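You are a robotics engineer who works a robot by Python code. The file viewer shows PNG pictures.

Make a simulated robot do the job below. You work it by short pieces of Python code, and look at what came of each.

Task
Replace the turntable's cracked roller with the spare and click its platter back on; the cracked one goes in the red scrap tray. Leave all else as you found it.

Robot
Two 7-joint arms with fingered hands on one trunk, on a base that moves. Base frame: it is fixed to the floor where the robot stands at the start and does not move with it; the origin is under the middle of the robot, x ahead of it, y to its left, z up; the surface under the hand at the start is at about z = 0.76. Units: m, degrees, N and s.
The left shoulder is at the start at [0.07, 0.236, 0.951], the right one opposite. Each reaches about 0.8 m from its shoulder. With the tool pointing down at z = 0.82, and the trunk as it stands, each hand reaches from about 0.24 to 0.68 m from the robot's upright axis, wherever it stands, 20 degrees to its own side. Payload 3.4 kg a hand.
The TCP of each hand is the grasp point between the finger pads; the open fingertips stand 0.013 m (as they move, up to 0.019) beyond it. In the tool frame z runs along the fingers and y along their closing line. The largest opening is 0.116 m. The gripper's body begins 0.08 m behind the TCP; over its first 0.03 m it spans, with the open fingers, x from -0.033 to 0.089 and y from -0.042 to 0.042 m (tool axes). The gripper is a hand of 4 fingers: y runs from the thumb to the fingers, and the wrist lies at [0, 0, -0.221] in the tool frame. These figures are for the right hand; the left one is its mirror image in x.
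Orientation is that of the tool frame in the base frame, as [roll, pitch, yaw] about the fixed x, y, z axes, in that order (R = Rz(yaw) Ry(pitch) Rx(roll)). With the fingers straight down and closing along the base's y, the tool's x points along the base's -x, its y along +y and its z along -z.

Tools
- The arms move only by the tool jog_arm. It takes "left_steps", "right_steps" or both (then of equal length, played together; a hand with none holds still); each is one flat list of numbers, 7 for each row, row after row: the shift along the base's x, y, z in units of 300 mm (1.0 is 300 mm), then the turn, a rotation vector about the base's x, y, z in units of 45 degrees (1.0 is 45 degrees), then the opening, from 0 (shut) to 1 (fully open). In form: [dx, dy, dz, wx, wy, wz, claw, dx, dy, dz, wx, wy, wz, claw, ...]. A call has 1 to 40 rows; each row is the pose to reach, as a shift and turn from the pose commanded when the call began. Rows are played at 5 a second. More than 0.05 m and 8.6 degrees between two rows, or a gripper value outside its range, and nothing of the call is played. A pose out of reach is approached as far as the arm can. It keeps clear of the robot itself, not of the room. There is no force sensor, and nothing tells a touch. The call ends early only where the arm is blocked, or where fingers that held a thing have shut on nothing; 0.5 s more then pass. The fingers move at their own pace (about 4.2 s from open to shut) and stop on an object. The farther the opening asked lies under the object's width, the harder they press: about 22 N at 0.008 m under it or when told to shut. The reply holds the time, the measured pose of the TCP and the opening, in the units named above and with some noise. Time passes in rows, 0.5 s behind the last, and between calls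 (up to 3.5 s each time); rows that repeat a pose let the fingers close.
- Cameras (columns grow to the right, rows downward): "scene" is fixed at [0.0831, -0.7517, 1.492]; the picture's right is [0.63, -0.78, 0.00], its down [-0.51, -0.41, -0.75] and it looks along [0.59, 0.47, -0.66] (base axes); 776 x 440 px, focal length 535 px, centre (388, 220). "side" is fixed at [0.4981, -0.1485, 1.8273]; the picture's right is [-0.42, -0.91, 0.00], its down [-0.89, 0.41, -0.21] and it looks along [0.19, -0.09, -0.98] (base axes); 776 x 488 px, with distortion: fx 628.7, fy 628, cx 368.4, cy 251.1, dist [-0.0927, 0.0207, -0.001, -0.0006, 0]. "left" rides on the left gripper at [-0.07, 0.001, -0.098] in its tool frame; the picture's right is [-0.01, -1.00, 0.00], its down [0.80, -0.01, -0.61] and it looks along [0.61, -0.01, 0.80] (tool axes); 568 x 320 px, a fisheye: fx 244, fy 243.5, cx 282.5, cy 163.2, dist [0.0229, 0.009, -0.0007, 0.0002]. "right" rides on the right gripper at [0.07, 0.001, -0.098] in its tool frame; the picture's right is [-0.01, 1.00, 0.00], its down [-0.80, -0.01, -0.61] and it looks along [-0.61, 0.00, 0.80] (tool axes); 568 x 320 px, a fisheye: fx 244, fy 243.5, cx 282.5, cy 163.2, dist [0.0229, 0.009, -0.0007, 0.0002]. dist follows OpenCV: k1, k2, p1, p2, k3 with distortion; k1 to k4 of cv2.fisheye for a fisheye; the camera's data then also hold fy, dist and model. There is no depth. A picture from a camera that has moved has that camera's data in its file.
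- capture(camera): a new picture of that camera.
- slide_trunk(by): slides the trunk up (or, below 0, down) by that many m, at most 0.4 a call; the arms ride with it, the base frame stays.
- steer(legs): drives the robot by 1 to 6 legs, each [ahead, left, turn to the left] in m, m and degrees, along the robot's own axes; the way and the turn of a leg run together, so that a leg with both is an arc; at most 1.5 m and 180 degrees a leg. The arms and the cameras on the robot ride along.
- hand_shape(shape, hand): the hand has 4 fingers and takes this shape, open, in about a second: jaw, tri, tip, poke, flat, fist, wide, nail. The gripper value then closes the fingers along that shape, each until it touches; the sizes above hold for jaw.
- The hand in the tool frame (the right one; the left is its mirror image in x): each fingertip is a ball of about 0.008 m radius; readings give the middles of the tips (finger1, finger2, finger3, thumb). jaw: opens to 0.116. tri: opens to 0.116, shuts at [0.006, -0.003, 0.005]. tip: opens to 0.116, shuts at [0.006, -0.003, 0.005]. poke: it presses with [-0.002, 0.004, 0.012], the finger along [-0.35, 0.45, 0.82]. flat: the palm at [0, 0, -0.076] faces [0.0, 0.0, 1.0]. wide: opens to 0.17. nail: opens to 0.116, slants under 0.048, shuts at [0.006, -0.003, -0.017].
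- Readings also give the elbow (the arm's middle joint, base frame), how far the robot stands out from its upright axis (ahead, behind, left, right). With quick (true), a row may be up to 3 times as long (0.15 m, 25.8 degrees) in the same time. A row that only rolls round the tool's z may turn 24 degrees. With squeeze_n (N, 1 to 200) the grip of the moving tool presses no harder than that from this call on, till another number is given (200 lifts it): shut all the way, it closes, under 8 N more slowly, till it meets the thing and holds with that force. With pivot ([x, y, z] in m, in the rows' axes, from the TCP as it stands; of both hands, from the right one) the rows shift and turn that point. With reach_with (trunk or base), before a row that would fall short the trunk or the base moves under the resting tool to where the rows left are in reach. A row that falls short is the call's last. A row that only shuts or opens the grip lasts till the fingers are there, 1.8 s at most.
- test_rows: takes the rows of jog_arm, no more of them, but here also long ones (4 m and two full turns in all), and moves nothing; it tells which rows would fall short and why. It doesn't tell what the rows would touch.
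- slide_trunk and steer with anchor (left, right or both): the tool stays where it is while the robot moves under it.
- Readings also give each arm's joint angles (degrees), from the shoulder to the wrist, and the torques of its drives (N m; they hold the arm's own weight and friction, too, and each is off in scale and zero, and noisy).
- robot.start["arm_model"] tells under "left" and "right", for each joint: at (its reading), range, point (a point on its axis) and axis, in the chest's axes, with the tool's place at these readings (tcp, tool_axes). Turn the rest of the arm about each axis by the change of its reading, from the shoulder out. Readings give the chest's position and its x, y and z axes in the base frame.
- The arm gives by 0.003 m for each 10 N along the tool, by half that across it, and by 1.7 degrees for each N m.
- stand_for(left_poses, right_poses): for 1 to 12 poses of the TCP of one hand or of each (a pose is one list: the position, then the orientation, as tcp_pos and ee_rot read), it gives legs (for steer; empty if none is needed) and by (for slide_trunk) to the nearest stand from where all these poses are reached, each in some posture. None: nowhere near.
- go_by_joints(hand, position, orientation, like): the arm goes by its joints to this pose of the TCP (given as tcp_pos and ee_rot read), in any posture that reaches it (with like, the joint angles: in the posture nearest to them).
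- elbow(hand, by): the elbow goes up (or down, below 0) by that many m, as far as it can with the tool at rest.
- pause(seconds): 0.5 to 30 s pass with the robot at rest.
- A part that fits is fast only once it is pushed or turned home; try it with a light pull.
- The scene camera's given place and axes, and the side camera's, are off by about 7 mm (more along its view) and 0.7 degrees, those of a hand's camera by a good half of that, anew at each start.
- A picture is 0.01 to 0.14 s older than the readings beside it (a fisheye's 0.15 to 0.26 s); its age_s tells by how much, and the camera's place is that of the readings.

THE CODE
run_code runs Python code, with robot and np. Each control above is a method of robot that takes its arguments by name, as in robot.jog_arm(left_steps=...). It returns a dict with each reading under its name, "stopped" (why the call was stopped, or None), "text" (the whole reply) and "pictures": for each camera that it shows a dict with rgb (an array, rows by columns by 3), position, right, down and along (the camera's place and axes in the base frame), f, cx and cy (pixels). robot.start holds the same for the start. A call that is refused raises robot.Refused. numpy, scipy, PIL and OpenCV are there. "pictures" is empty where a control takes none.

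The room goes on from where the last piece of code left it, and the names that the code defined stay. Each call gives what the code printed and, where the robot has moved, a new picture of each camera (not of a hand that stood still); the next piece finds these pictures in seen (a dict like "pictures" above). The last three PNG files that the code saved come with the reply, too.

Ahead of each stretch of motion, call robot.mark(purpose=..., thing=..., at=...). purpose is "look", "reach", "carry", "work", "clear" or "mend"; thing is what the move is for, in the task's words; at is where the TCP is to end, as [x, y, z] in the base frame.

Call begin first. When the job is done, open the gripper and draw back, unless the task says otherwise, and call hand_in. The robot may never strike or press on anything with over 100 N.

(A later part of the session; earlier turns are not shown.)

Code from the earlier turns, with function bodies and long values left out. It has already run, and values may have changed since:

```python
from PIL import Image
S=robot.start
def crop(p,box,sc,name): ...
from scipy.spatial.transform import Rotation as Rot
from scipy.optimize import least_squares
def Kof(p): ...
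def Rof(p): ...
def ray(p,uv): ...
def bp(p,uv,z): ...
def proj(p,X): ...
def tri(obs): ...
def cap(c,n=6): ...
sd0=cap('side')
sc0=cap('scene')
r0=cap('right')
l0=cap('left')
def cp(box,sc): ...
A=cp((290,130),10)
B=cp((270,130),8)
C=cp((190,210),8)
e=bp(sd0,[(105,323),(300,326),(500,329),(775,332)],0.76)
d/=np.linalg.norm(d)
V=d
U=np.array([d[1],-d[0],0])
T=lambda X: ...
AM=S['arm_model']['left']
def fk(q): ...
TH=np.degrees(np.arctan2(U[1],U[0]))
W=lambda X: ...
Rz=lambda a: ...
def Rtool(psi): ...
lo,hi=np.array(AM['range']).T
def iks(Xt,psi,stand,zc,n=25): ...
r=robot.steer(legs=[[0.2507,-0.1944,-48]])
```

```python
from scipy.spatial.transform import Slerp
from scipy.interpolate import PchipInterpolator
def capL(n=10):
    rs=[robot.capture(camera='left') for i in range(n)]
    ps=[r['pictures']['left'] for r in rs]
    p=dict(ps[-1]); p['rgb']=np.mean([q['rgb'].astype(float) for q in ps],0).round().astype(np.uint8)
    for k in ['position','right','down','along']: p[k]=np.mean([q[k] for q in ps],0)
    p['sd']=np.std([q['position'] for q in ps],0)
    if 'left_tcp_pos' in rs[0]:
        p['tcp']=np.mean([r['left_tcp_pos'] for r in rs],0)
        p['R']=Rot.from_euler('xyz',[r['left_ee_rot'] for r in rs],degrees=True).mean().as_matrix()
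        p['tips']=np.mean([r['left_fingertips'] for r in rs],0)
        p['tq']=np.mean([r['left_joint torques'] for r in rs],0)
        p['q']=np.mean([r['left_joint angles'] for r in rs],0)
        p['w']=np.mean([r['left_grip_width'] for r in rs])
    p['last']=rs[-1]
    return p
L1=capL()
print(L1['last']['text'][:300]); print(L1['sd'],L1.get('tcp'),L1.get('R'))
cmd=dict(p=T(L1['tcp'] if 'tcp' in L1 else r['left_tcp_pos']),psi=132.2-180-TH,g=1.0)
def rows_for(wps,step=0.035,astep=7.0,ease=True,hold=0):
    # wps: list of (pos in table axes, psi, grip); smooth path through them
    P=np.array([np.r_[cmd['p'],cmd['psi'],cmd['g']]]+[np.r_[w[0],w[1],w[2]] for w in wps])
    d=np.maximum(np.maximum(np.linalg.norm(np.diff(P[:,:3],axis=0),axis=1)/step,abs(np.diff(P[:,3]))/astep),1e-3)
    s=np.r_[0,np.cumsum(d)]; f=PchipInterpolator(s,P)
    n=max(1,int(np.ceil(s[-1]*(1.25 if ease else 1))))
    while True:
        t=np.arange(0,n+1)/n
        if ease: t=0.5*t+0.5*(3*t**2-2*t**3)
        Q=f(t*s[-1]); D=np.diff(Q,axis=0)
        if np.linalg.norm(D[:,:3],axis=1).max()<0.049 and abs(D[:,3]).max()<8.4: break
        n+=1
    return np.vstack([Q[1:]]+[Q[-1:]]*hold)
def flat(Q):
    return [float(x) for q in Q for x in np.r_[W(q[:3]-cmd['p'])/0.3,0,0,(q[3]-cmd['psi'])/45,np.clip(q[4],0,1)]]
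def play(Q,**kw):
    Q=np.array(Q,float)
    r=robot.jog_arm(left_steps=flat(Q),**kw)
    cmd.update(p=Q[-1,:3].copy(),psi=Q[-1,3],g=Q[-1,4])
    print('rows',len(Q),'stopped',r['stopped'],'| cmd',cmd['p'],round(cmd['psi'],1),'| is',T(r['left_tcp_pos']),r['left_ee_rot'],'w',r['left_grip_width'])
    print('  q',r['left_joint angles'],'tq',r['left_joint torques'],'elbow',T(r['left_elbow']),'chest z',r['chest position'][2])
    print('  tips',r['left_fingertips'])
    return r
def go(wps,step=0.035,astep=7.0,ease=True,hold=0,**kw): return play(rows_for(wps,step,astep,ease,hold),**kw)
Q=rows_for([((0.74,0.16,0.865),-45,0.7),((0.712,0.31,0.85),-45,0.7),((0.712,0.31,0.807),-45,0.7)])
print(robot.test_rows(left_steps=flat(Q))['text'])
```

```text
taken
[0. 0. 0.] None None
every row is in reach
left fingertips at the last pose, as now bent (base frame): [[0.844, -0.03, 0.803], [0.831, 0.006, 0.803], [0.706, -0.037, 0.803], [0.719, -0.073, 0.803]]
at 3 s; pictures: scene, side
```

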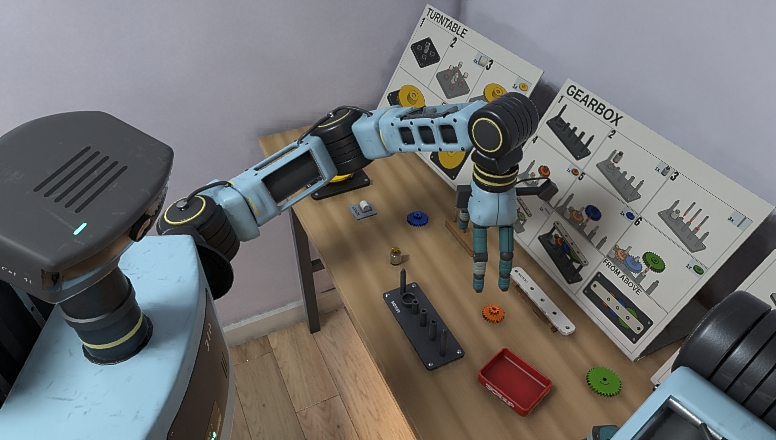

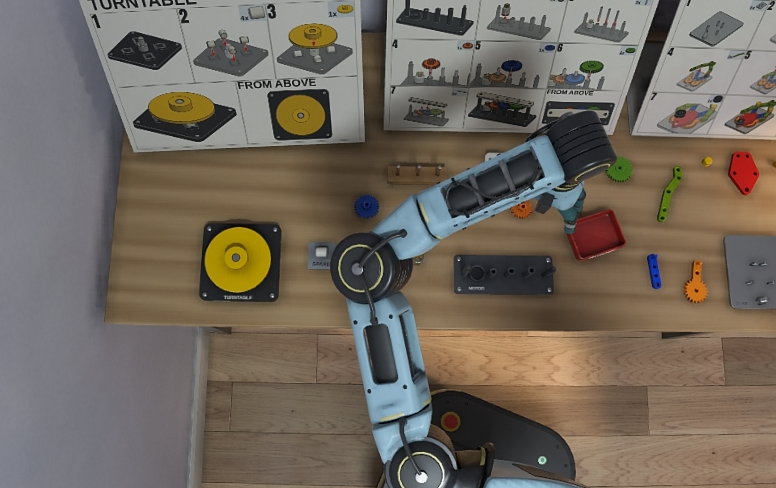

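```python
robot.mark(purpose='reach',thing='platter',at=[0.775,-0.035,0.807])
r=go([((0.742,0.165,0.862),-45,0.8)])
L2=capL(); print(T(L2['position']))
crop(L2,(0,0,568,320),2.5,'a.png')
a=robot.capture(camera='left')['pictures']['left']['rgb'].astype(float);b=robot.capture(camera='left')['pictures']['left']['rgb'].astype(float);print((a-b).std())
```

```text
rows 12 stopped None | cmd [0.742 0.165 0.862] -45.0 | is [0.7427 0.1659 0.8606] [-179.7, -0.3, 109.0] w 0.0932
  q [103.7, 99.9, -78.0, 106.7, 95.6, -115.4, 74.7] tq [4.43, -2.59, 5.76, 0.58, 0.09, -0.18, 0.0] elbow [0.4874 0.2771 0.951 ] chest z 0.9509
  tips [[-0.0192, 0.0545, 0.0046], [0.019, 0.0545, 0.0045], [0.0192, -0.0538, 0.0044], [-0.0196, -0.0539, 0.0051]]
[0.7927 0.1171 0.9581]
1.7658759938271877
at 6 s; pictures: scene, left, side, a.png
```

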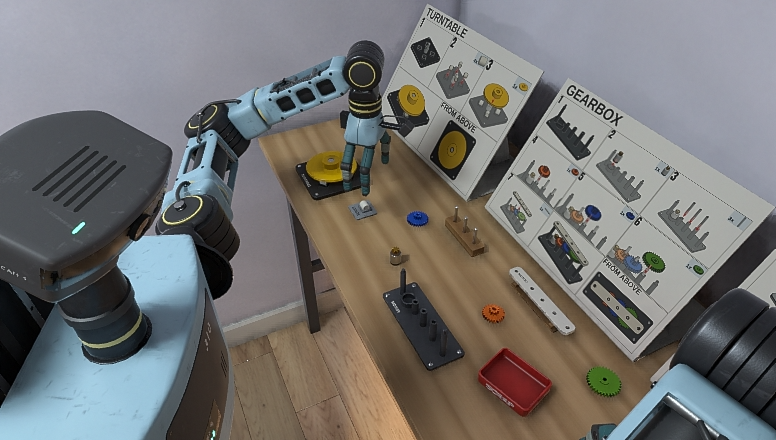

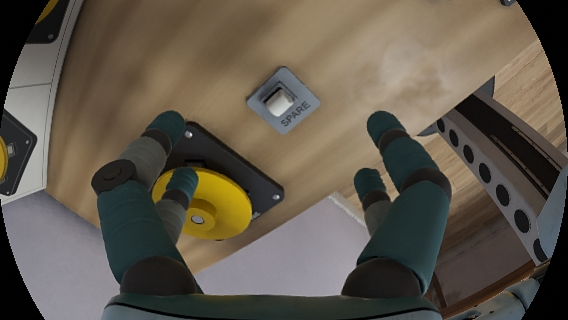

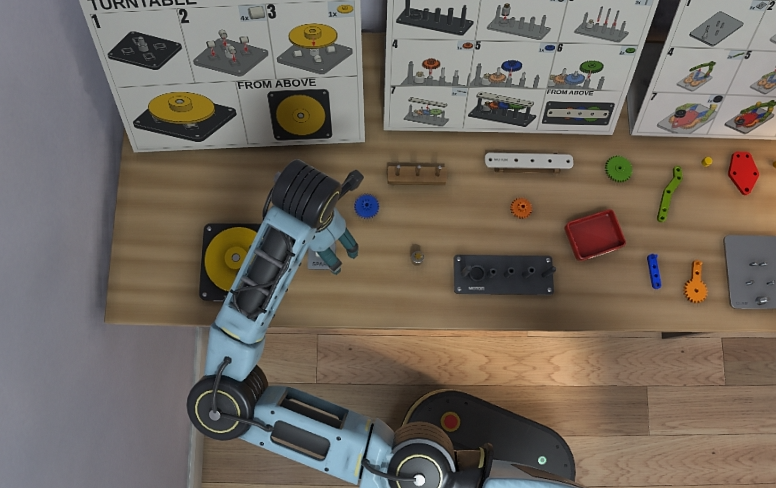

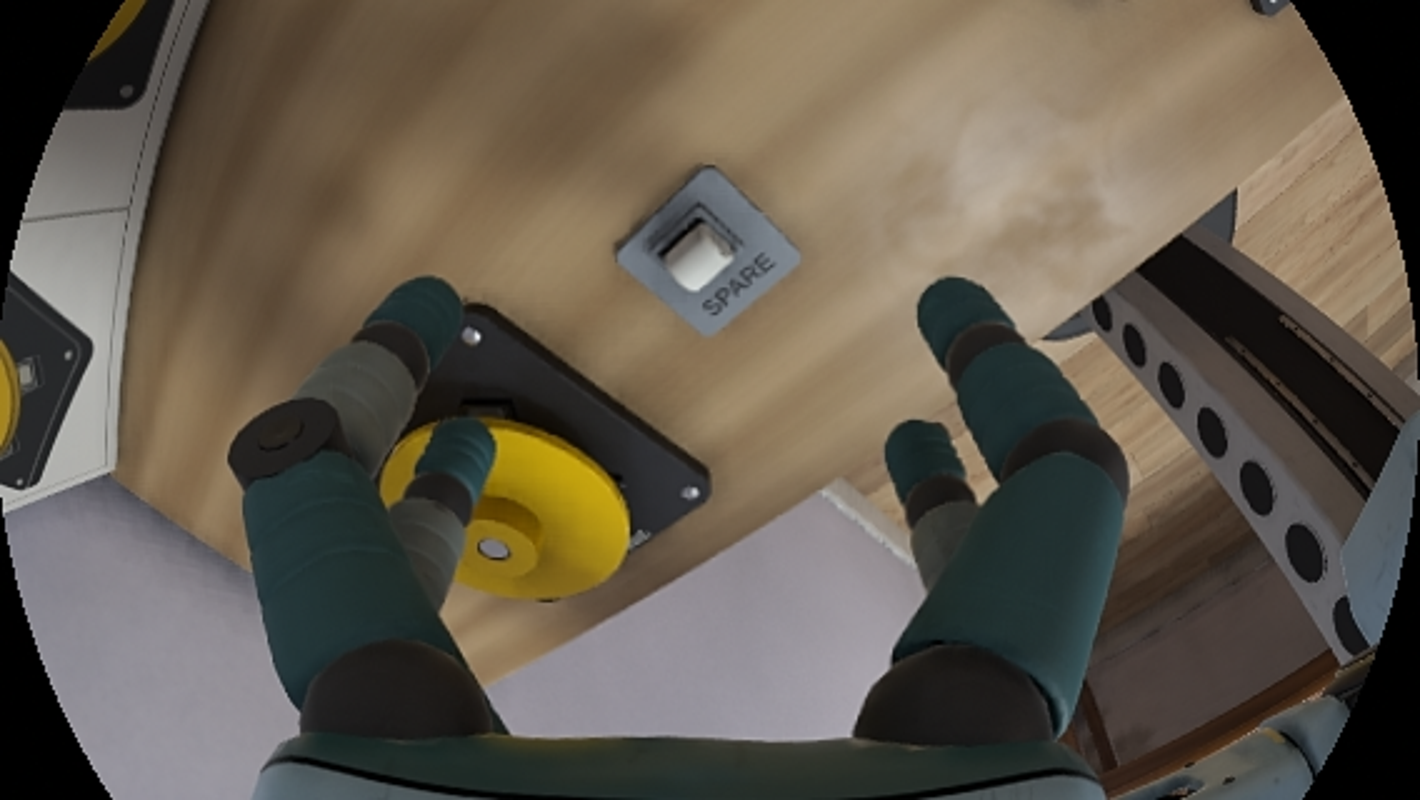

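```python
sc2=cap('scene');sd2=cap('side');r2=r
r=go([((0.713,0.309,0.848),-45,0.62)])
L3=capL(); print(T(L3['position'])); sc3=cap('scene');sd3=cap('side');r3=r
crop(L2,(235,55,335,145),10,'a.png')
crop(L2,(140,110,300,250),7,'b.png')
crop(L3,(140,0,440,240),4.5,'c.png')
```

```text
rows 6 stopped None | cmd [0.713 0.309 0.848] -45.0 | is [0.7117 0.3098 0.848 ] [-179.7, -0.2, 108.9] w 0.0739
  q [78.3, 114.8, -62.5, 92.3, 95.9, -106.7, 46.4] tq [1.03, 2.44, 6.16, 0.49, -0.04, -0.09, -0.05] elbow [0.4218 0.2877 0.9844] chest z 0.9514
  tips [[-0.0182, 0.0449, 0.0045], [0.0191, 0.0437, 0.0049], [0.0189, -0.0436, 0.0052], [-0.0194, -0.0444, 0.005]]
[0.7635 0.259  0.9464]
at 8 s; pictures: scene, left, side, a.png, b.png, c.png
```

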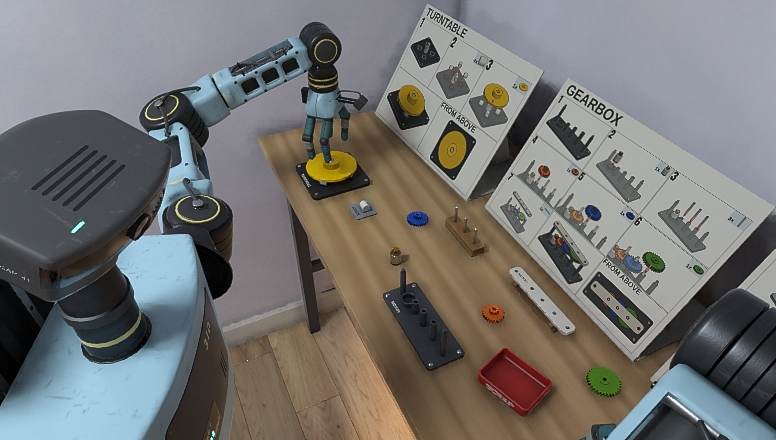

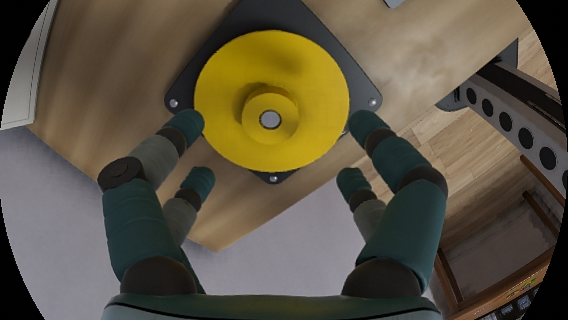

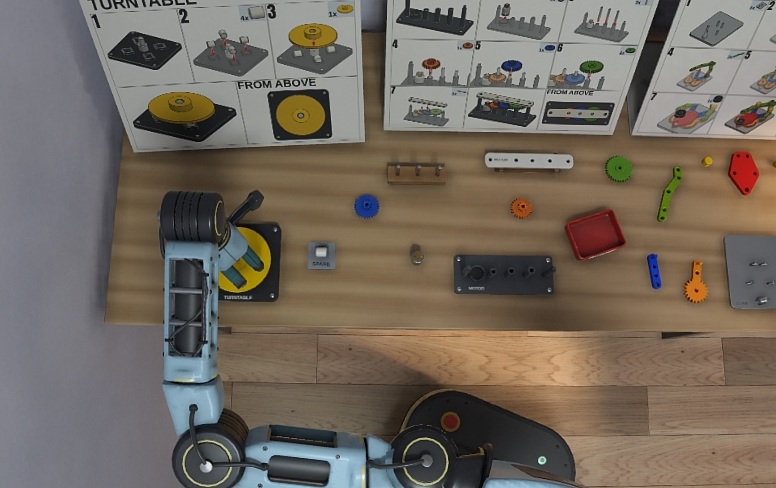

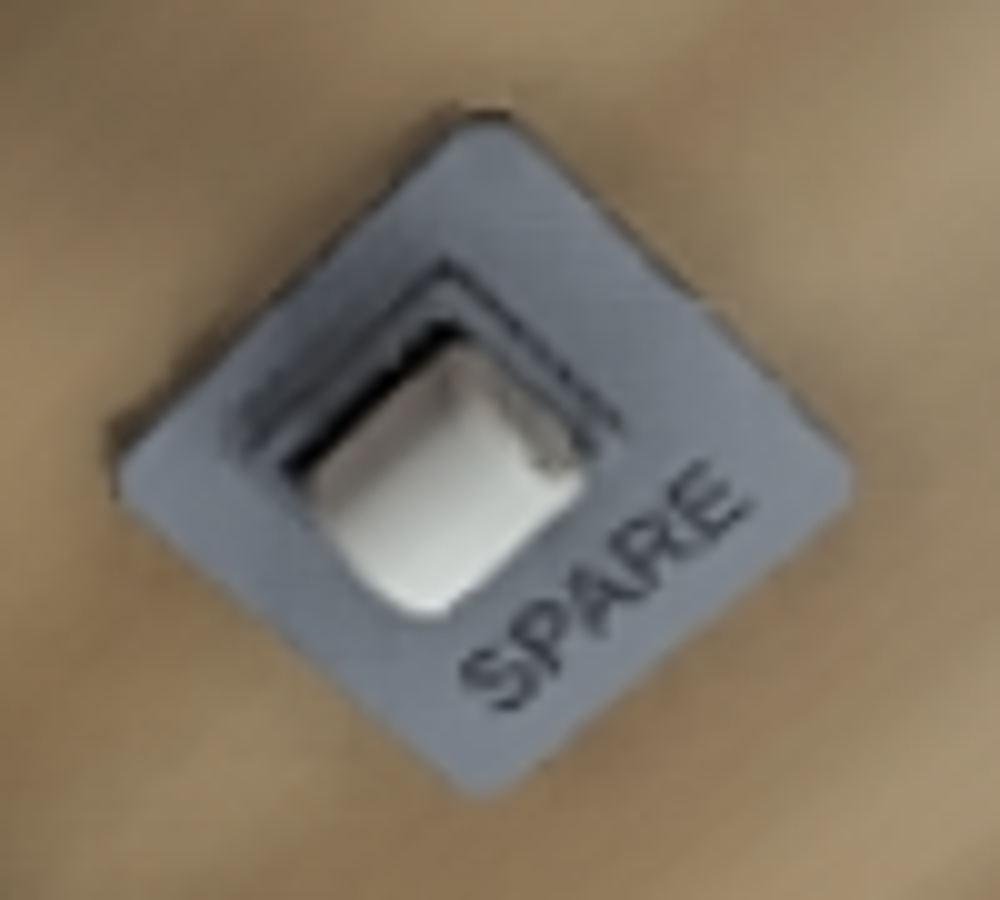

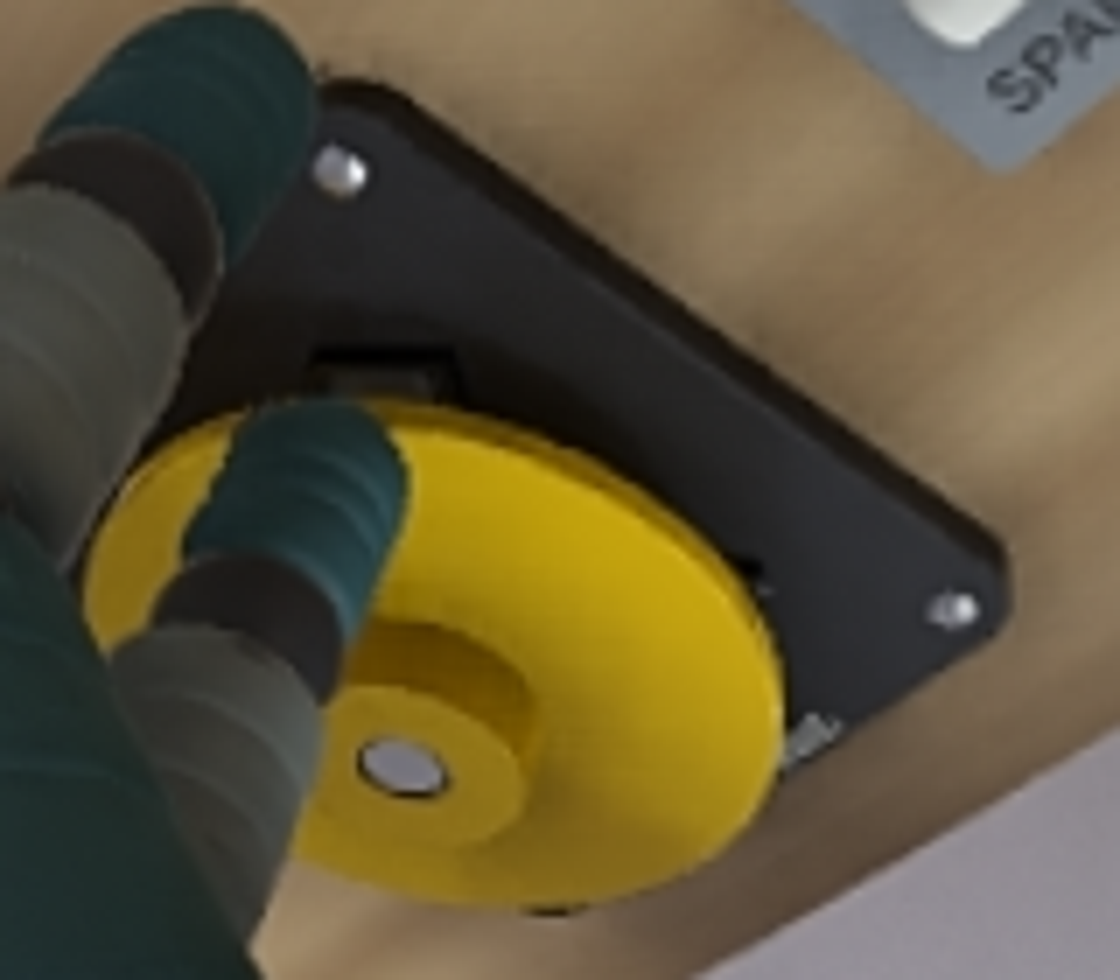

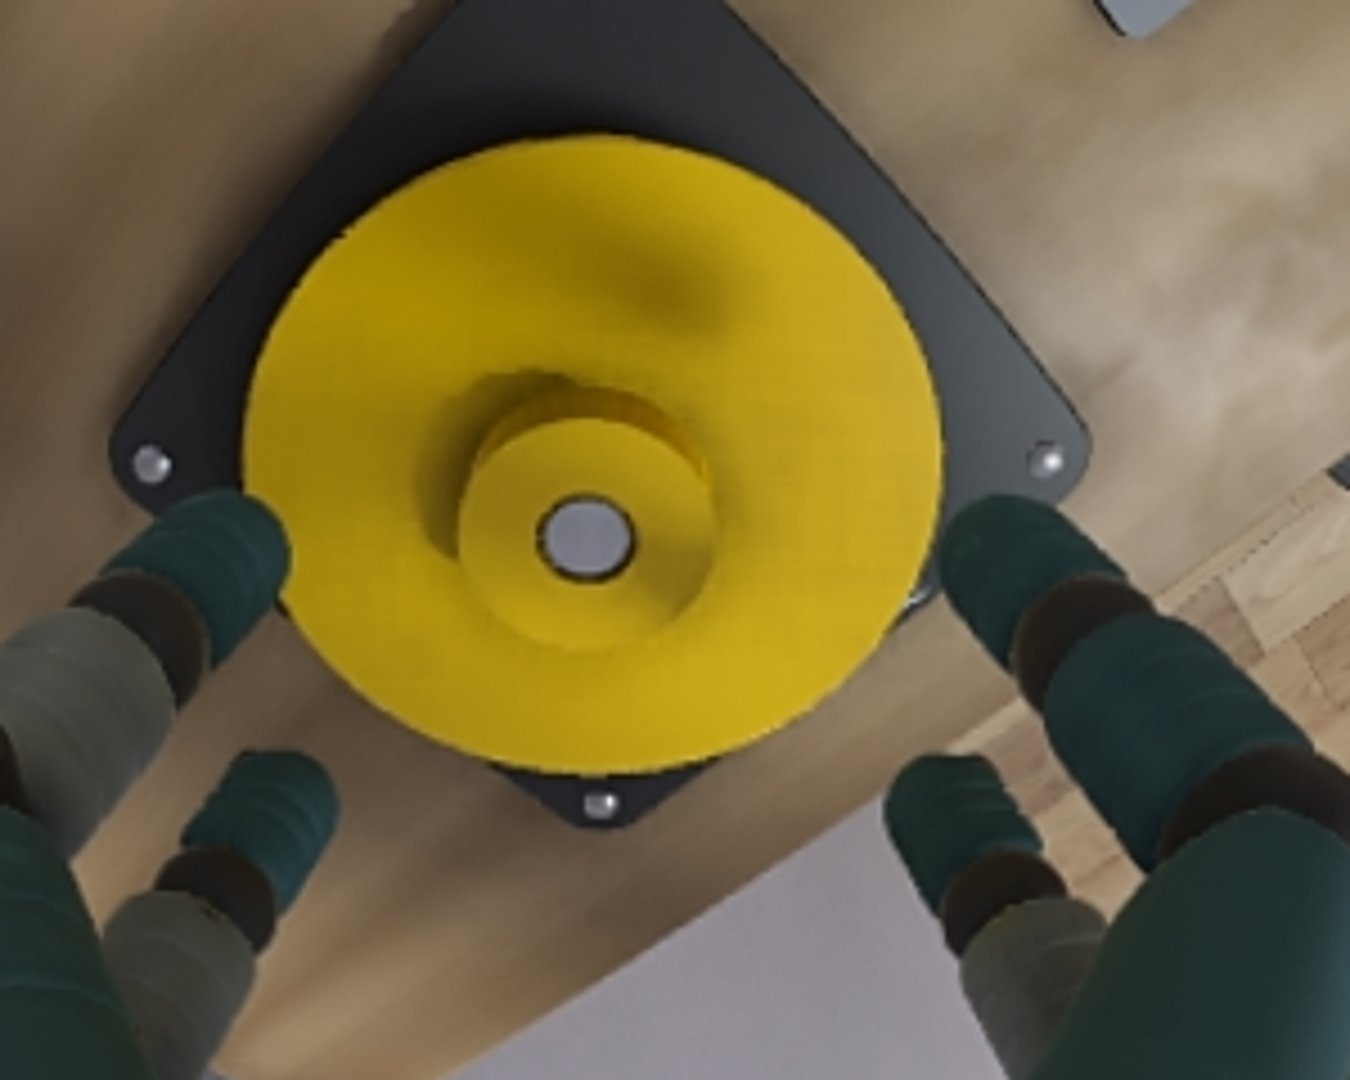

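```python
from scipy.ndimage import map_coordinates
from PIL import ImageDraw
Mn=Rof(dict(right=[-0.0093,-1,-0.0004],down=[0.7957,-0.0072,-0.6056],along=[0.6056,-0.006,0.7957]));tn=np.array([-0.07,0.001,-0.098])
def mk(p,R,t):
    q=dict(p);q['position']=np.array(t,float);q['right'],q['down'],q['along']=R.T;return q
def toolcam(x,p=None): return mk(p or L3,Rot.from_rotvec(x[3:6]).as_matrix()@Mn,tn+x[:3])
def show(p,box,sc,name,curves=(),pts=()):
    im=Image.fromarray(p['rgb']).crop(box);im=im.resize((int(im.width*sc),int(im.height*sc)),Image.BICUBIC);d=ImageDraw.Draw(im)
    f=lambda uv:((uv[0]+0.5-box[0])*sc,(uv[1]+0.5-box[1])*sc)
    for c in curves: d.line([f(u) for u in c],fill=(255,0,0),width=1)
    for u in pts:
        x,y=f(u);d.ellipse([x-2,y-2,x+2,y+2],fill=(0,255,255))
    im.save(name)
def sph(cam,c,rad,n=60):
    d=c-cam['position'];D=np.linalg.norm(d);d=d/D;a=np.cross(d,[0.3,0.9,0.1]);a/=np.linalg.norm(a);b=np.cross(d,a);t=np.linspace(0,2*np.pi,n)
    k=np.tan(np.arcsin(rad/D))*D
    return proj(cam,c+k*(np.outer(np.cos(t),a)+np.outer(np.sin(t),b)))
def samp(img,uv): return np.stack([map_coordinates(img[...,k].astype(float),[uv[:,1],uv[:,0]],order=1,mode='nearest') for k in range(3)],1)
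def edge(img,u0,n,rng=6,wt=(1,0,0),sign=1):
    s=np.arange(-rng,rng+0.01,0.25);v=samp(img,u0+np.outer(s,n))@np.array(wt,float)
    from scipy.ndimage import gaussian_filter1d
    g=gaussian_filter1d(v,2.5,order=1);g=abs(g) if sign==0 else g*sign
    i=int(np.argmax(g[2:-2]))+2;den=g[i-1]-2*g[i]+g[i+1];o=0.5*(g[i-1]-g[i+1])/den if den<0 else 0
    return u0+(s[i]+np.clip(o,-1,1)*0.25)*n,g[i]*4
def jawtips(h): return np.array([[-0.019,h,0.005],[0.019,h,0.005],[0.019,-h,0.005],[-0.019,-h,0.005]])
tipviews=[(l0,jawtips(0.0659)),(L2,jawtips(0.0543)),(L3,jawtips(0.0441))]
x=np.zeros(7);x[6]=0.008
for it in range(3):
    cam=toolcam(x);TE=[]
    for vi,(p,tips) in enumerate(tipviews):
        for c in tips:
            uc=proj(cam,c);back=proj(cam,c+np.array([0,np.sign(c[1])*0.002,-0.01]))-uc;back/=np.linalg.norm(back)
            for u in sph(cam,c,x[6],40):
                n=(u-uc)/np.linalg.norm(u-uc)
                if n@back<-0.1:
                    e,g=edge(p['rgb'],u,n,rng=9 if it==0 else 4)
                    if g>8: TE.append((vi,c,e))
    TC=np.array([t[1] for t in TE]);TU=np.array([t[2] for t in TE])
    def tipres(x):
        cam=toolcam(x);d=ray(cam,TU);v=TC-cam['position']
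        return (np.linalg.norm(np.cross(d,v),axis=1)-x[6])/np.linalg.norm(v,axis=1)*244
    s=least_squares(lambda x:np.r_[tipres(x)/1.0,x[:3]/0.003,x[3:6]/0.006],x,loss='soft_l1',x_scale=0.001);x=s.x
    print(x*1000,tipres(x).std(),len(TE))
xm=x.copy();cam=toolcam(x)
show(L3,(140,90,430,220),5,'a.png',[sph(cam,c,x[6]) for c in tipviews[2][1]],[t[2] for t in TE if t[0]==2])
show(l0,(110,90,440,220),4.5,'b.png',[sph(cam,c,x[6]) for c in tipviews[0][1]],[t[2] for t in TE if t[0]==0])
crop(sc3,(285,110,395,230),9,'c.png')
```

```text
[-6.6461 -1.6082  0.5284 16.0805 28.3347 -5.683   7.9625] 2.057303806673932 192
[-6.7671 -3.0937  0.005   8.3163 25.2673 -2.6394  8.024 ] 0.7538261976096998 206
[-6.6874 -3.2137 -0.0491  7.6917 24.5163 -2.1921  8.0301] 0.8190009502557225 206
at 8 s; pictures: a.png, b.png, c.png
```

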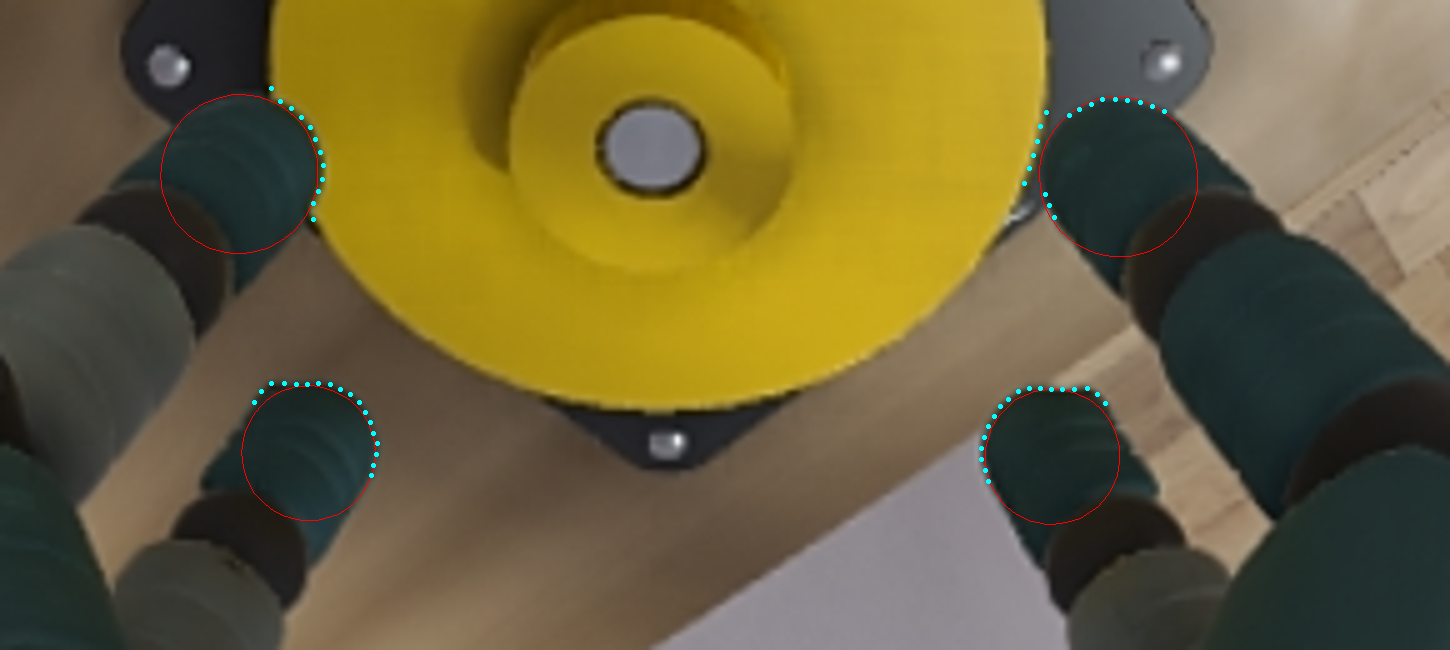

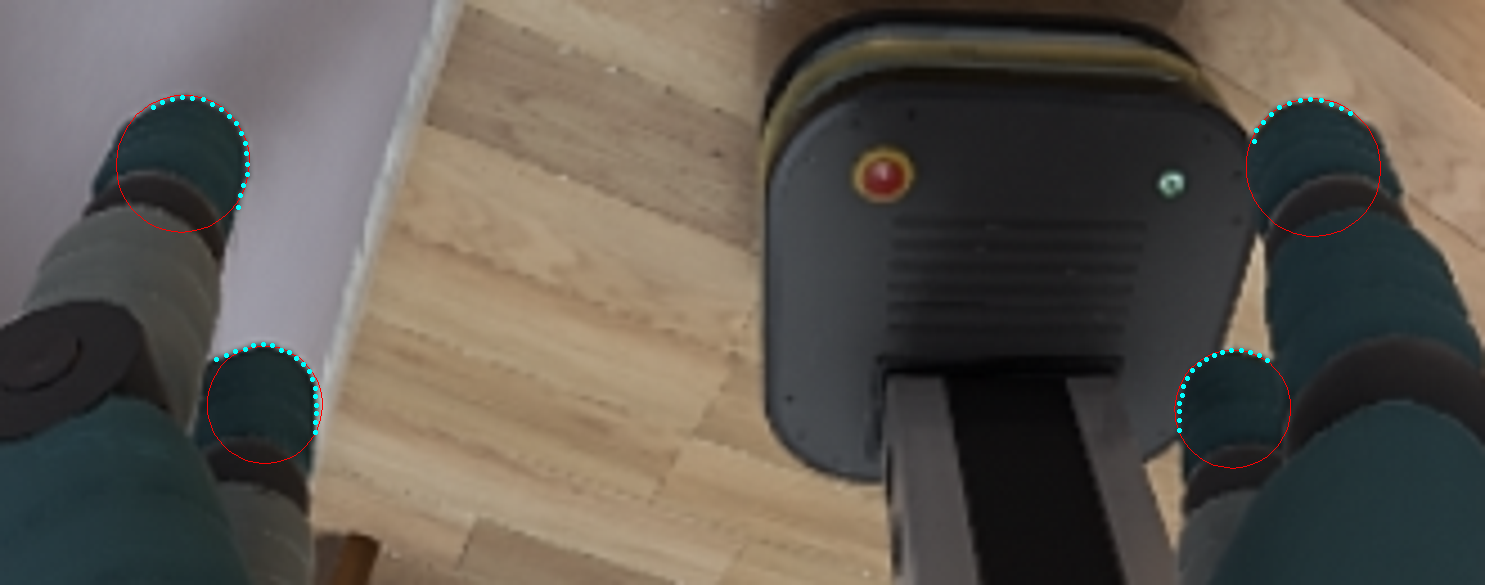

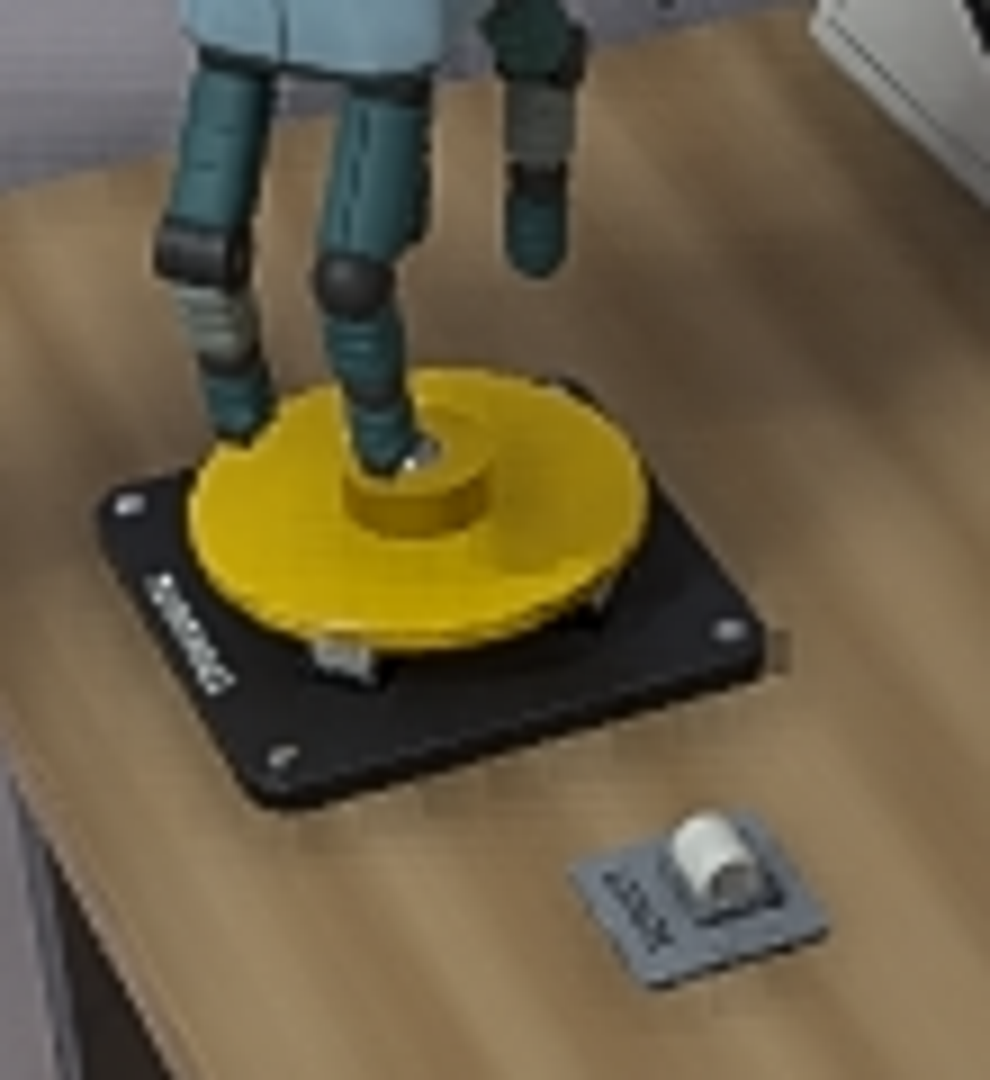

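```python
crop(L1,(30,10,400,260),4,'a.png')
crop(sd3,(340,140,640,310),5,'b.png')
crop(sc3,(370,190,580,420),5,'c.png')
```

```text
at 8 s; pictures: a.png, b.png, c.png
```

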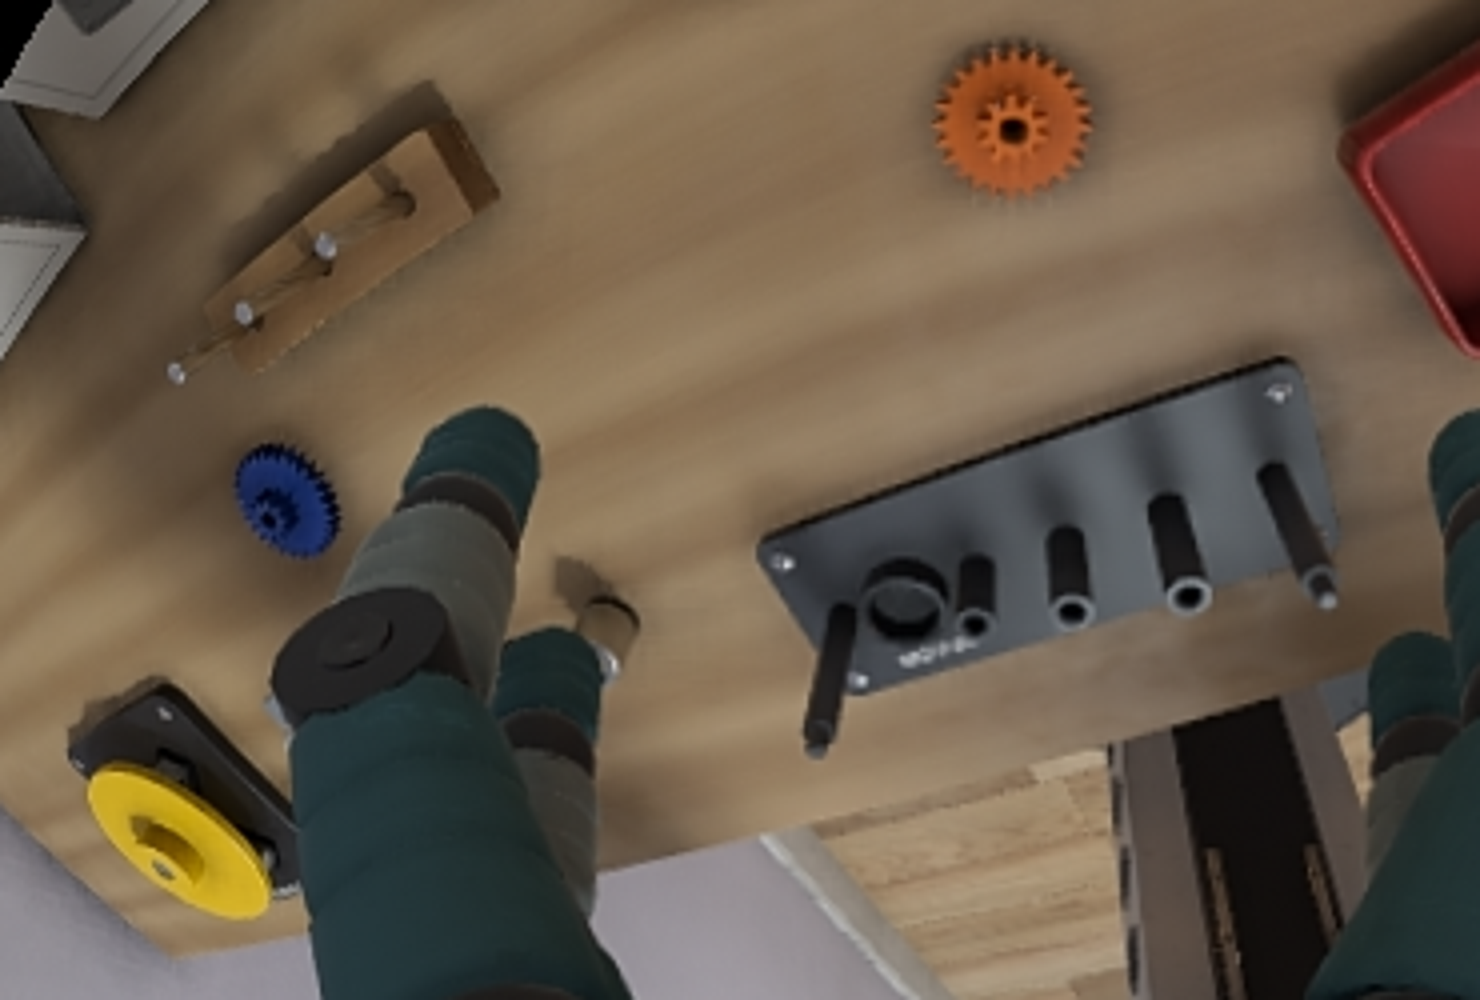

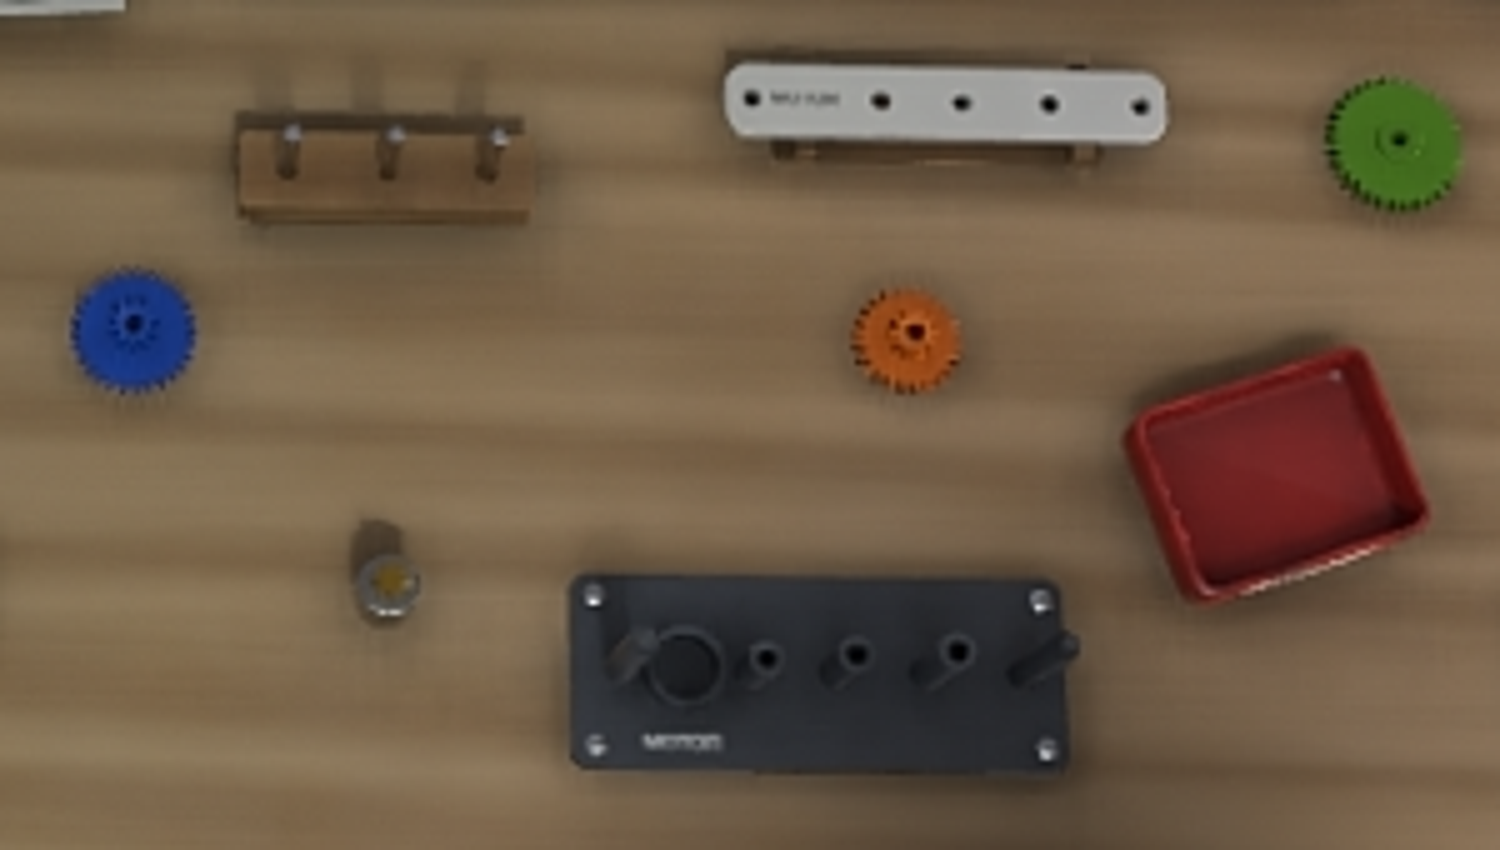

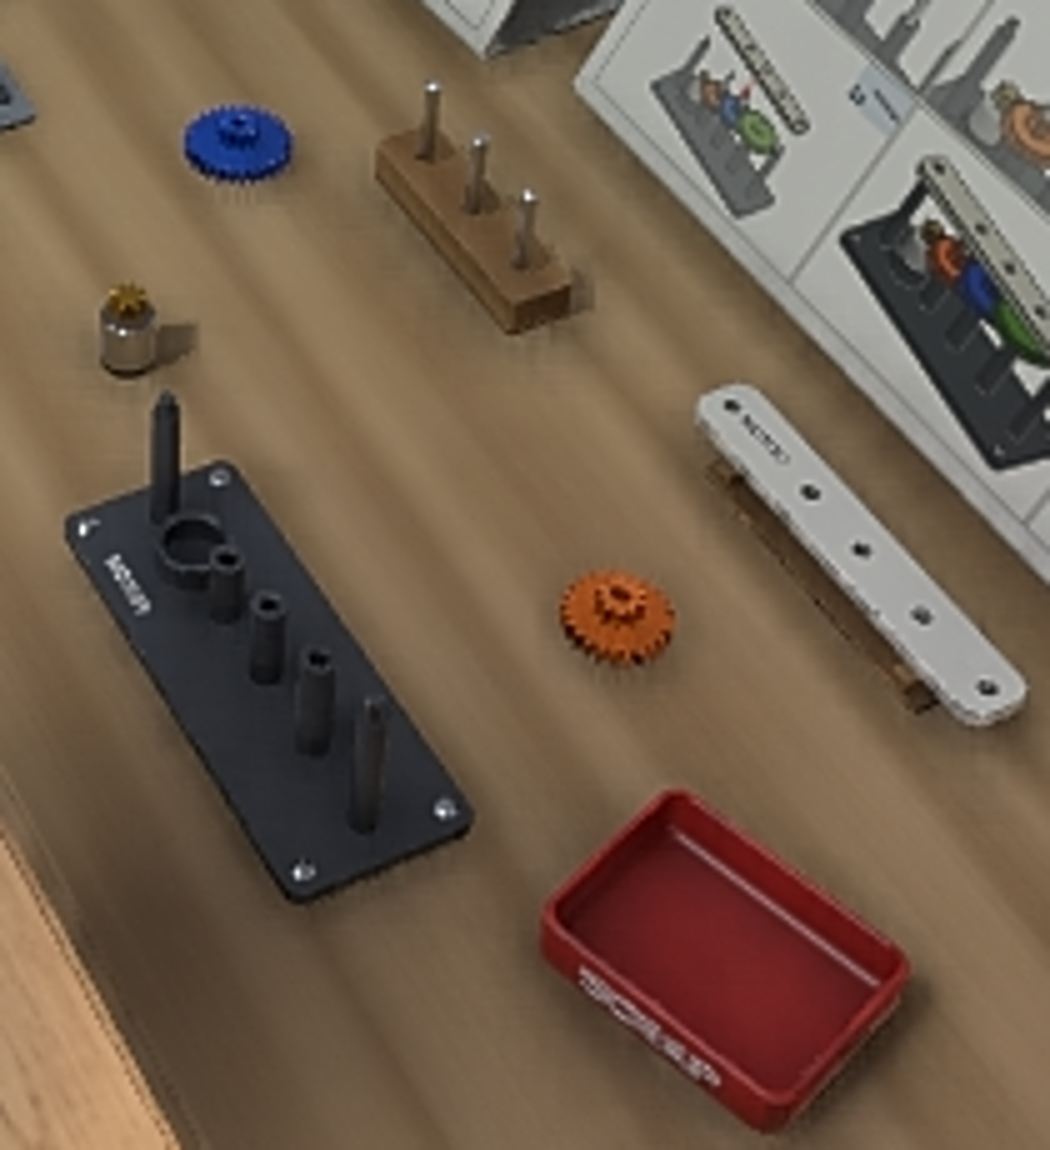

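```python
crop(sc2,(320,130,410,230),10,'a.png')
crop(sd2,(290,210,390,290),10,'b.png')
crop(L3,(0,0,568,320),2.75,'c.png')
```

```text
at 8 s; pictures: a.png, b.png, c.png
```

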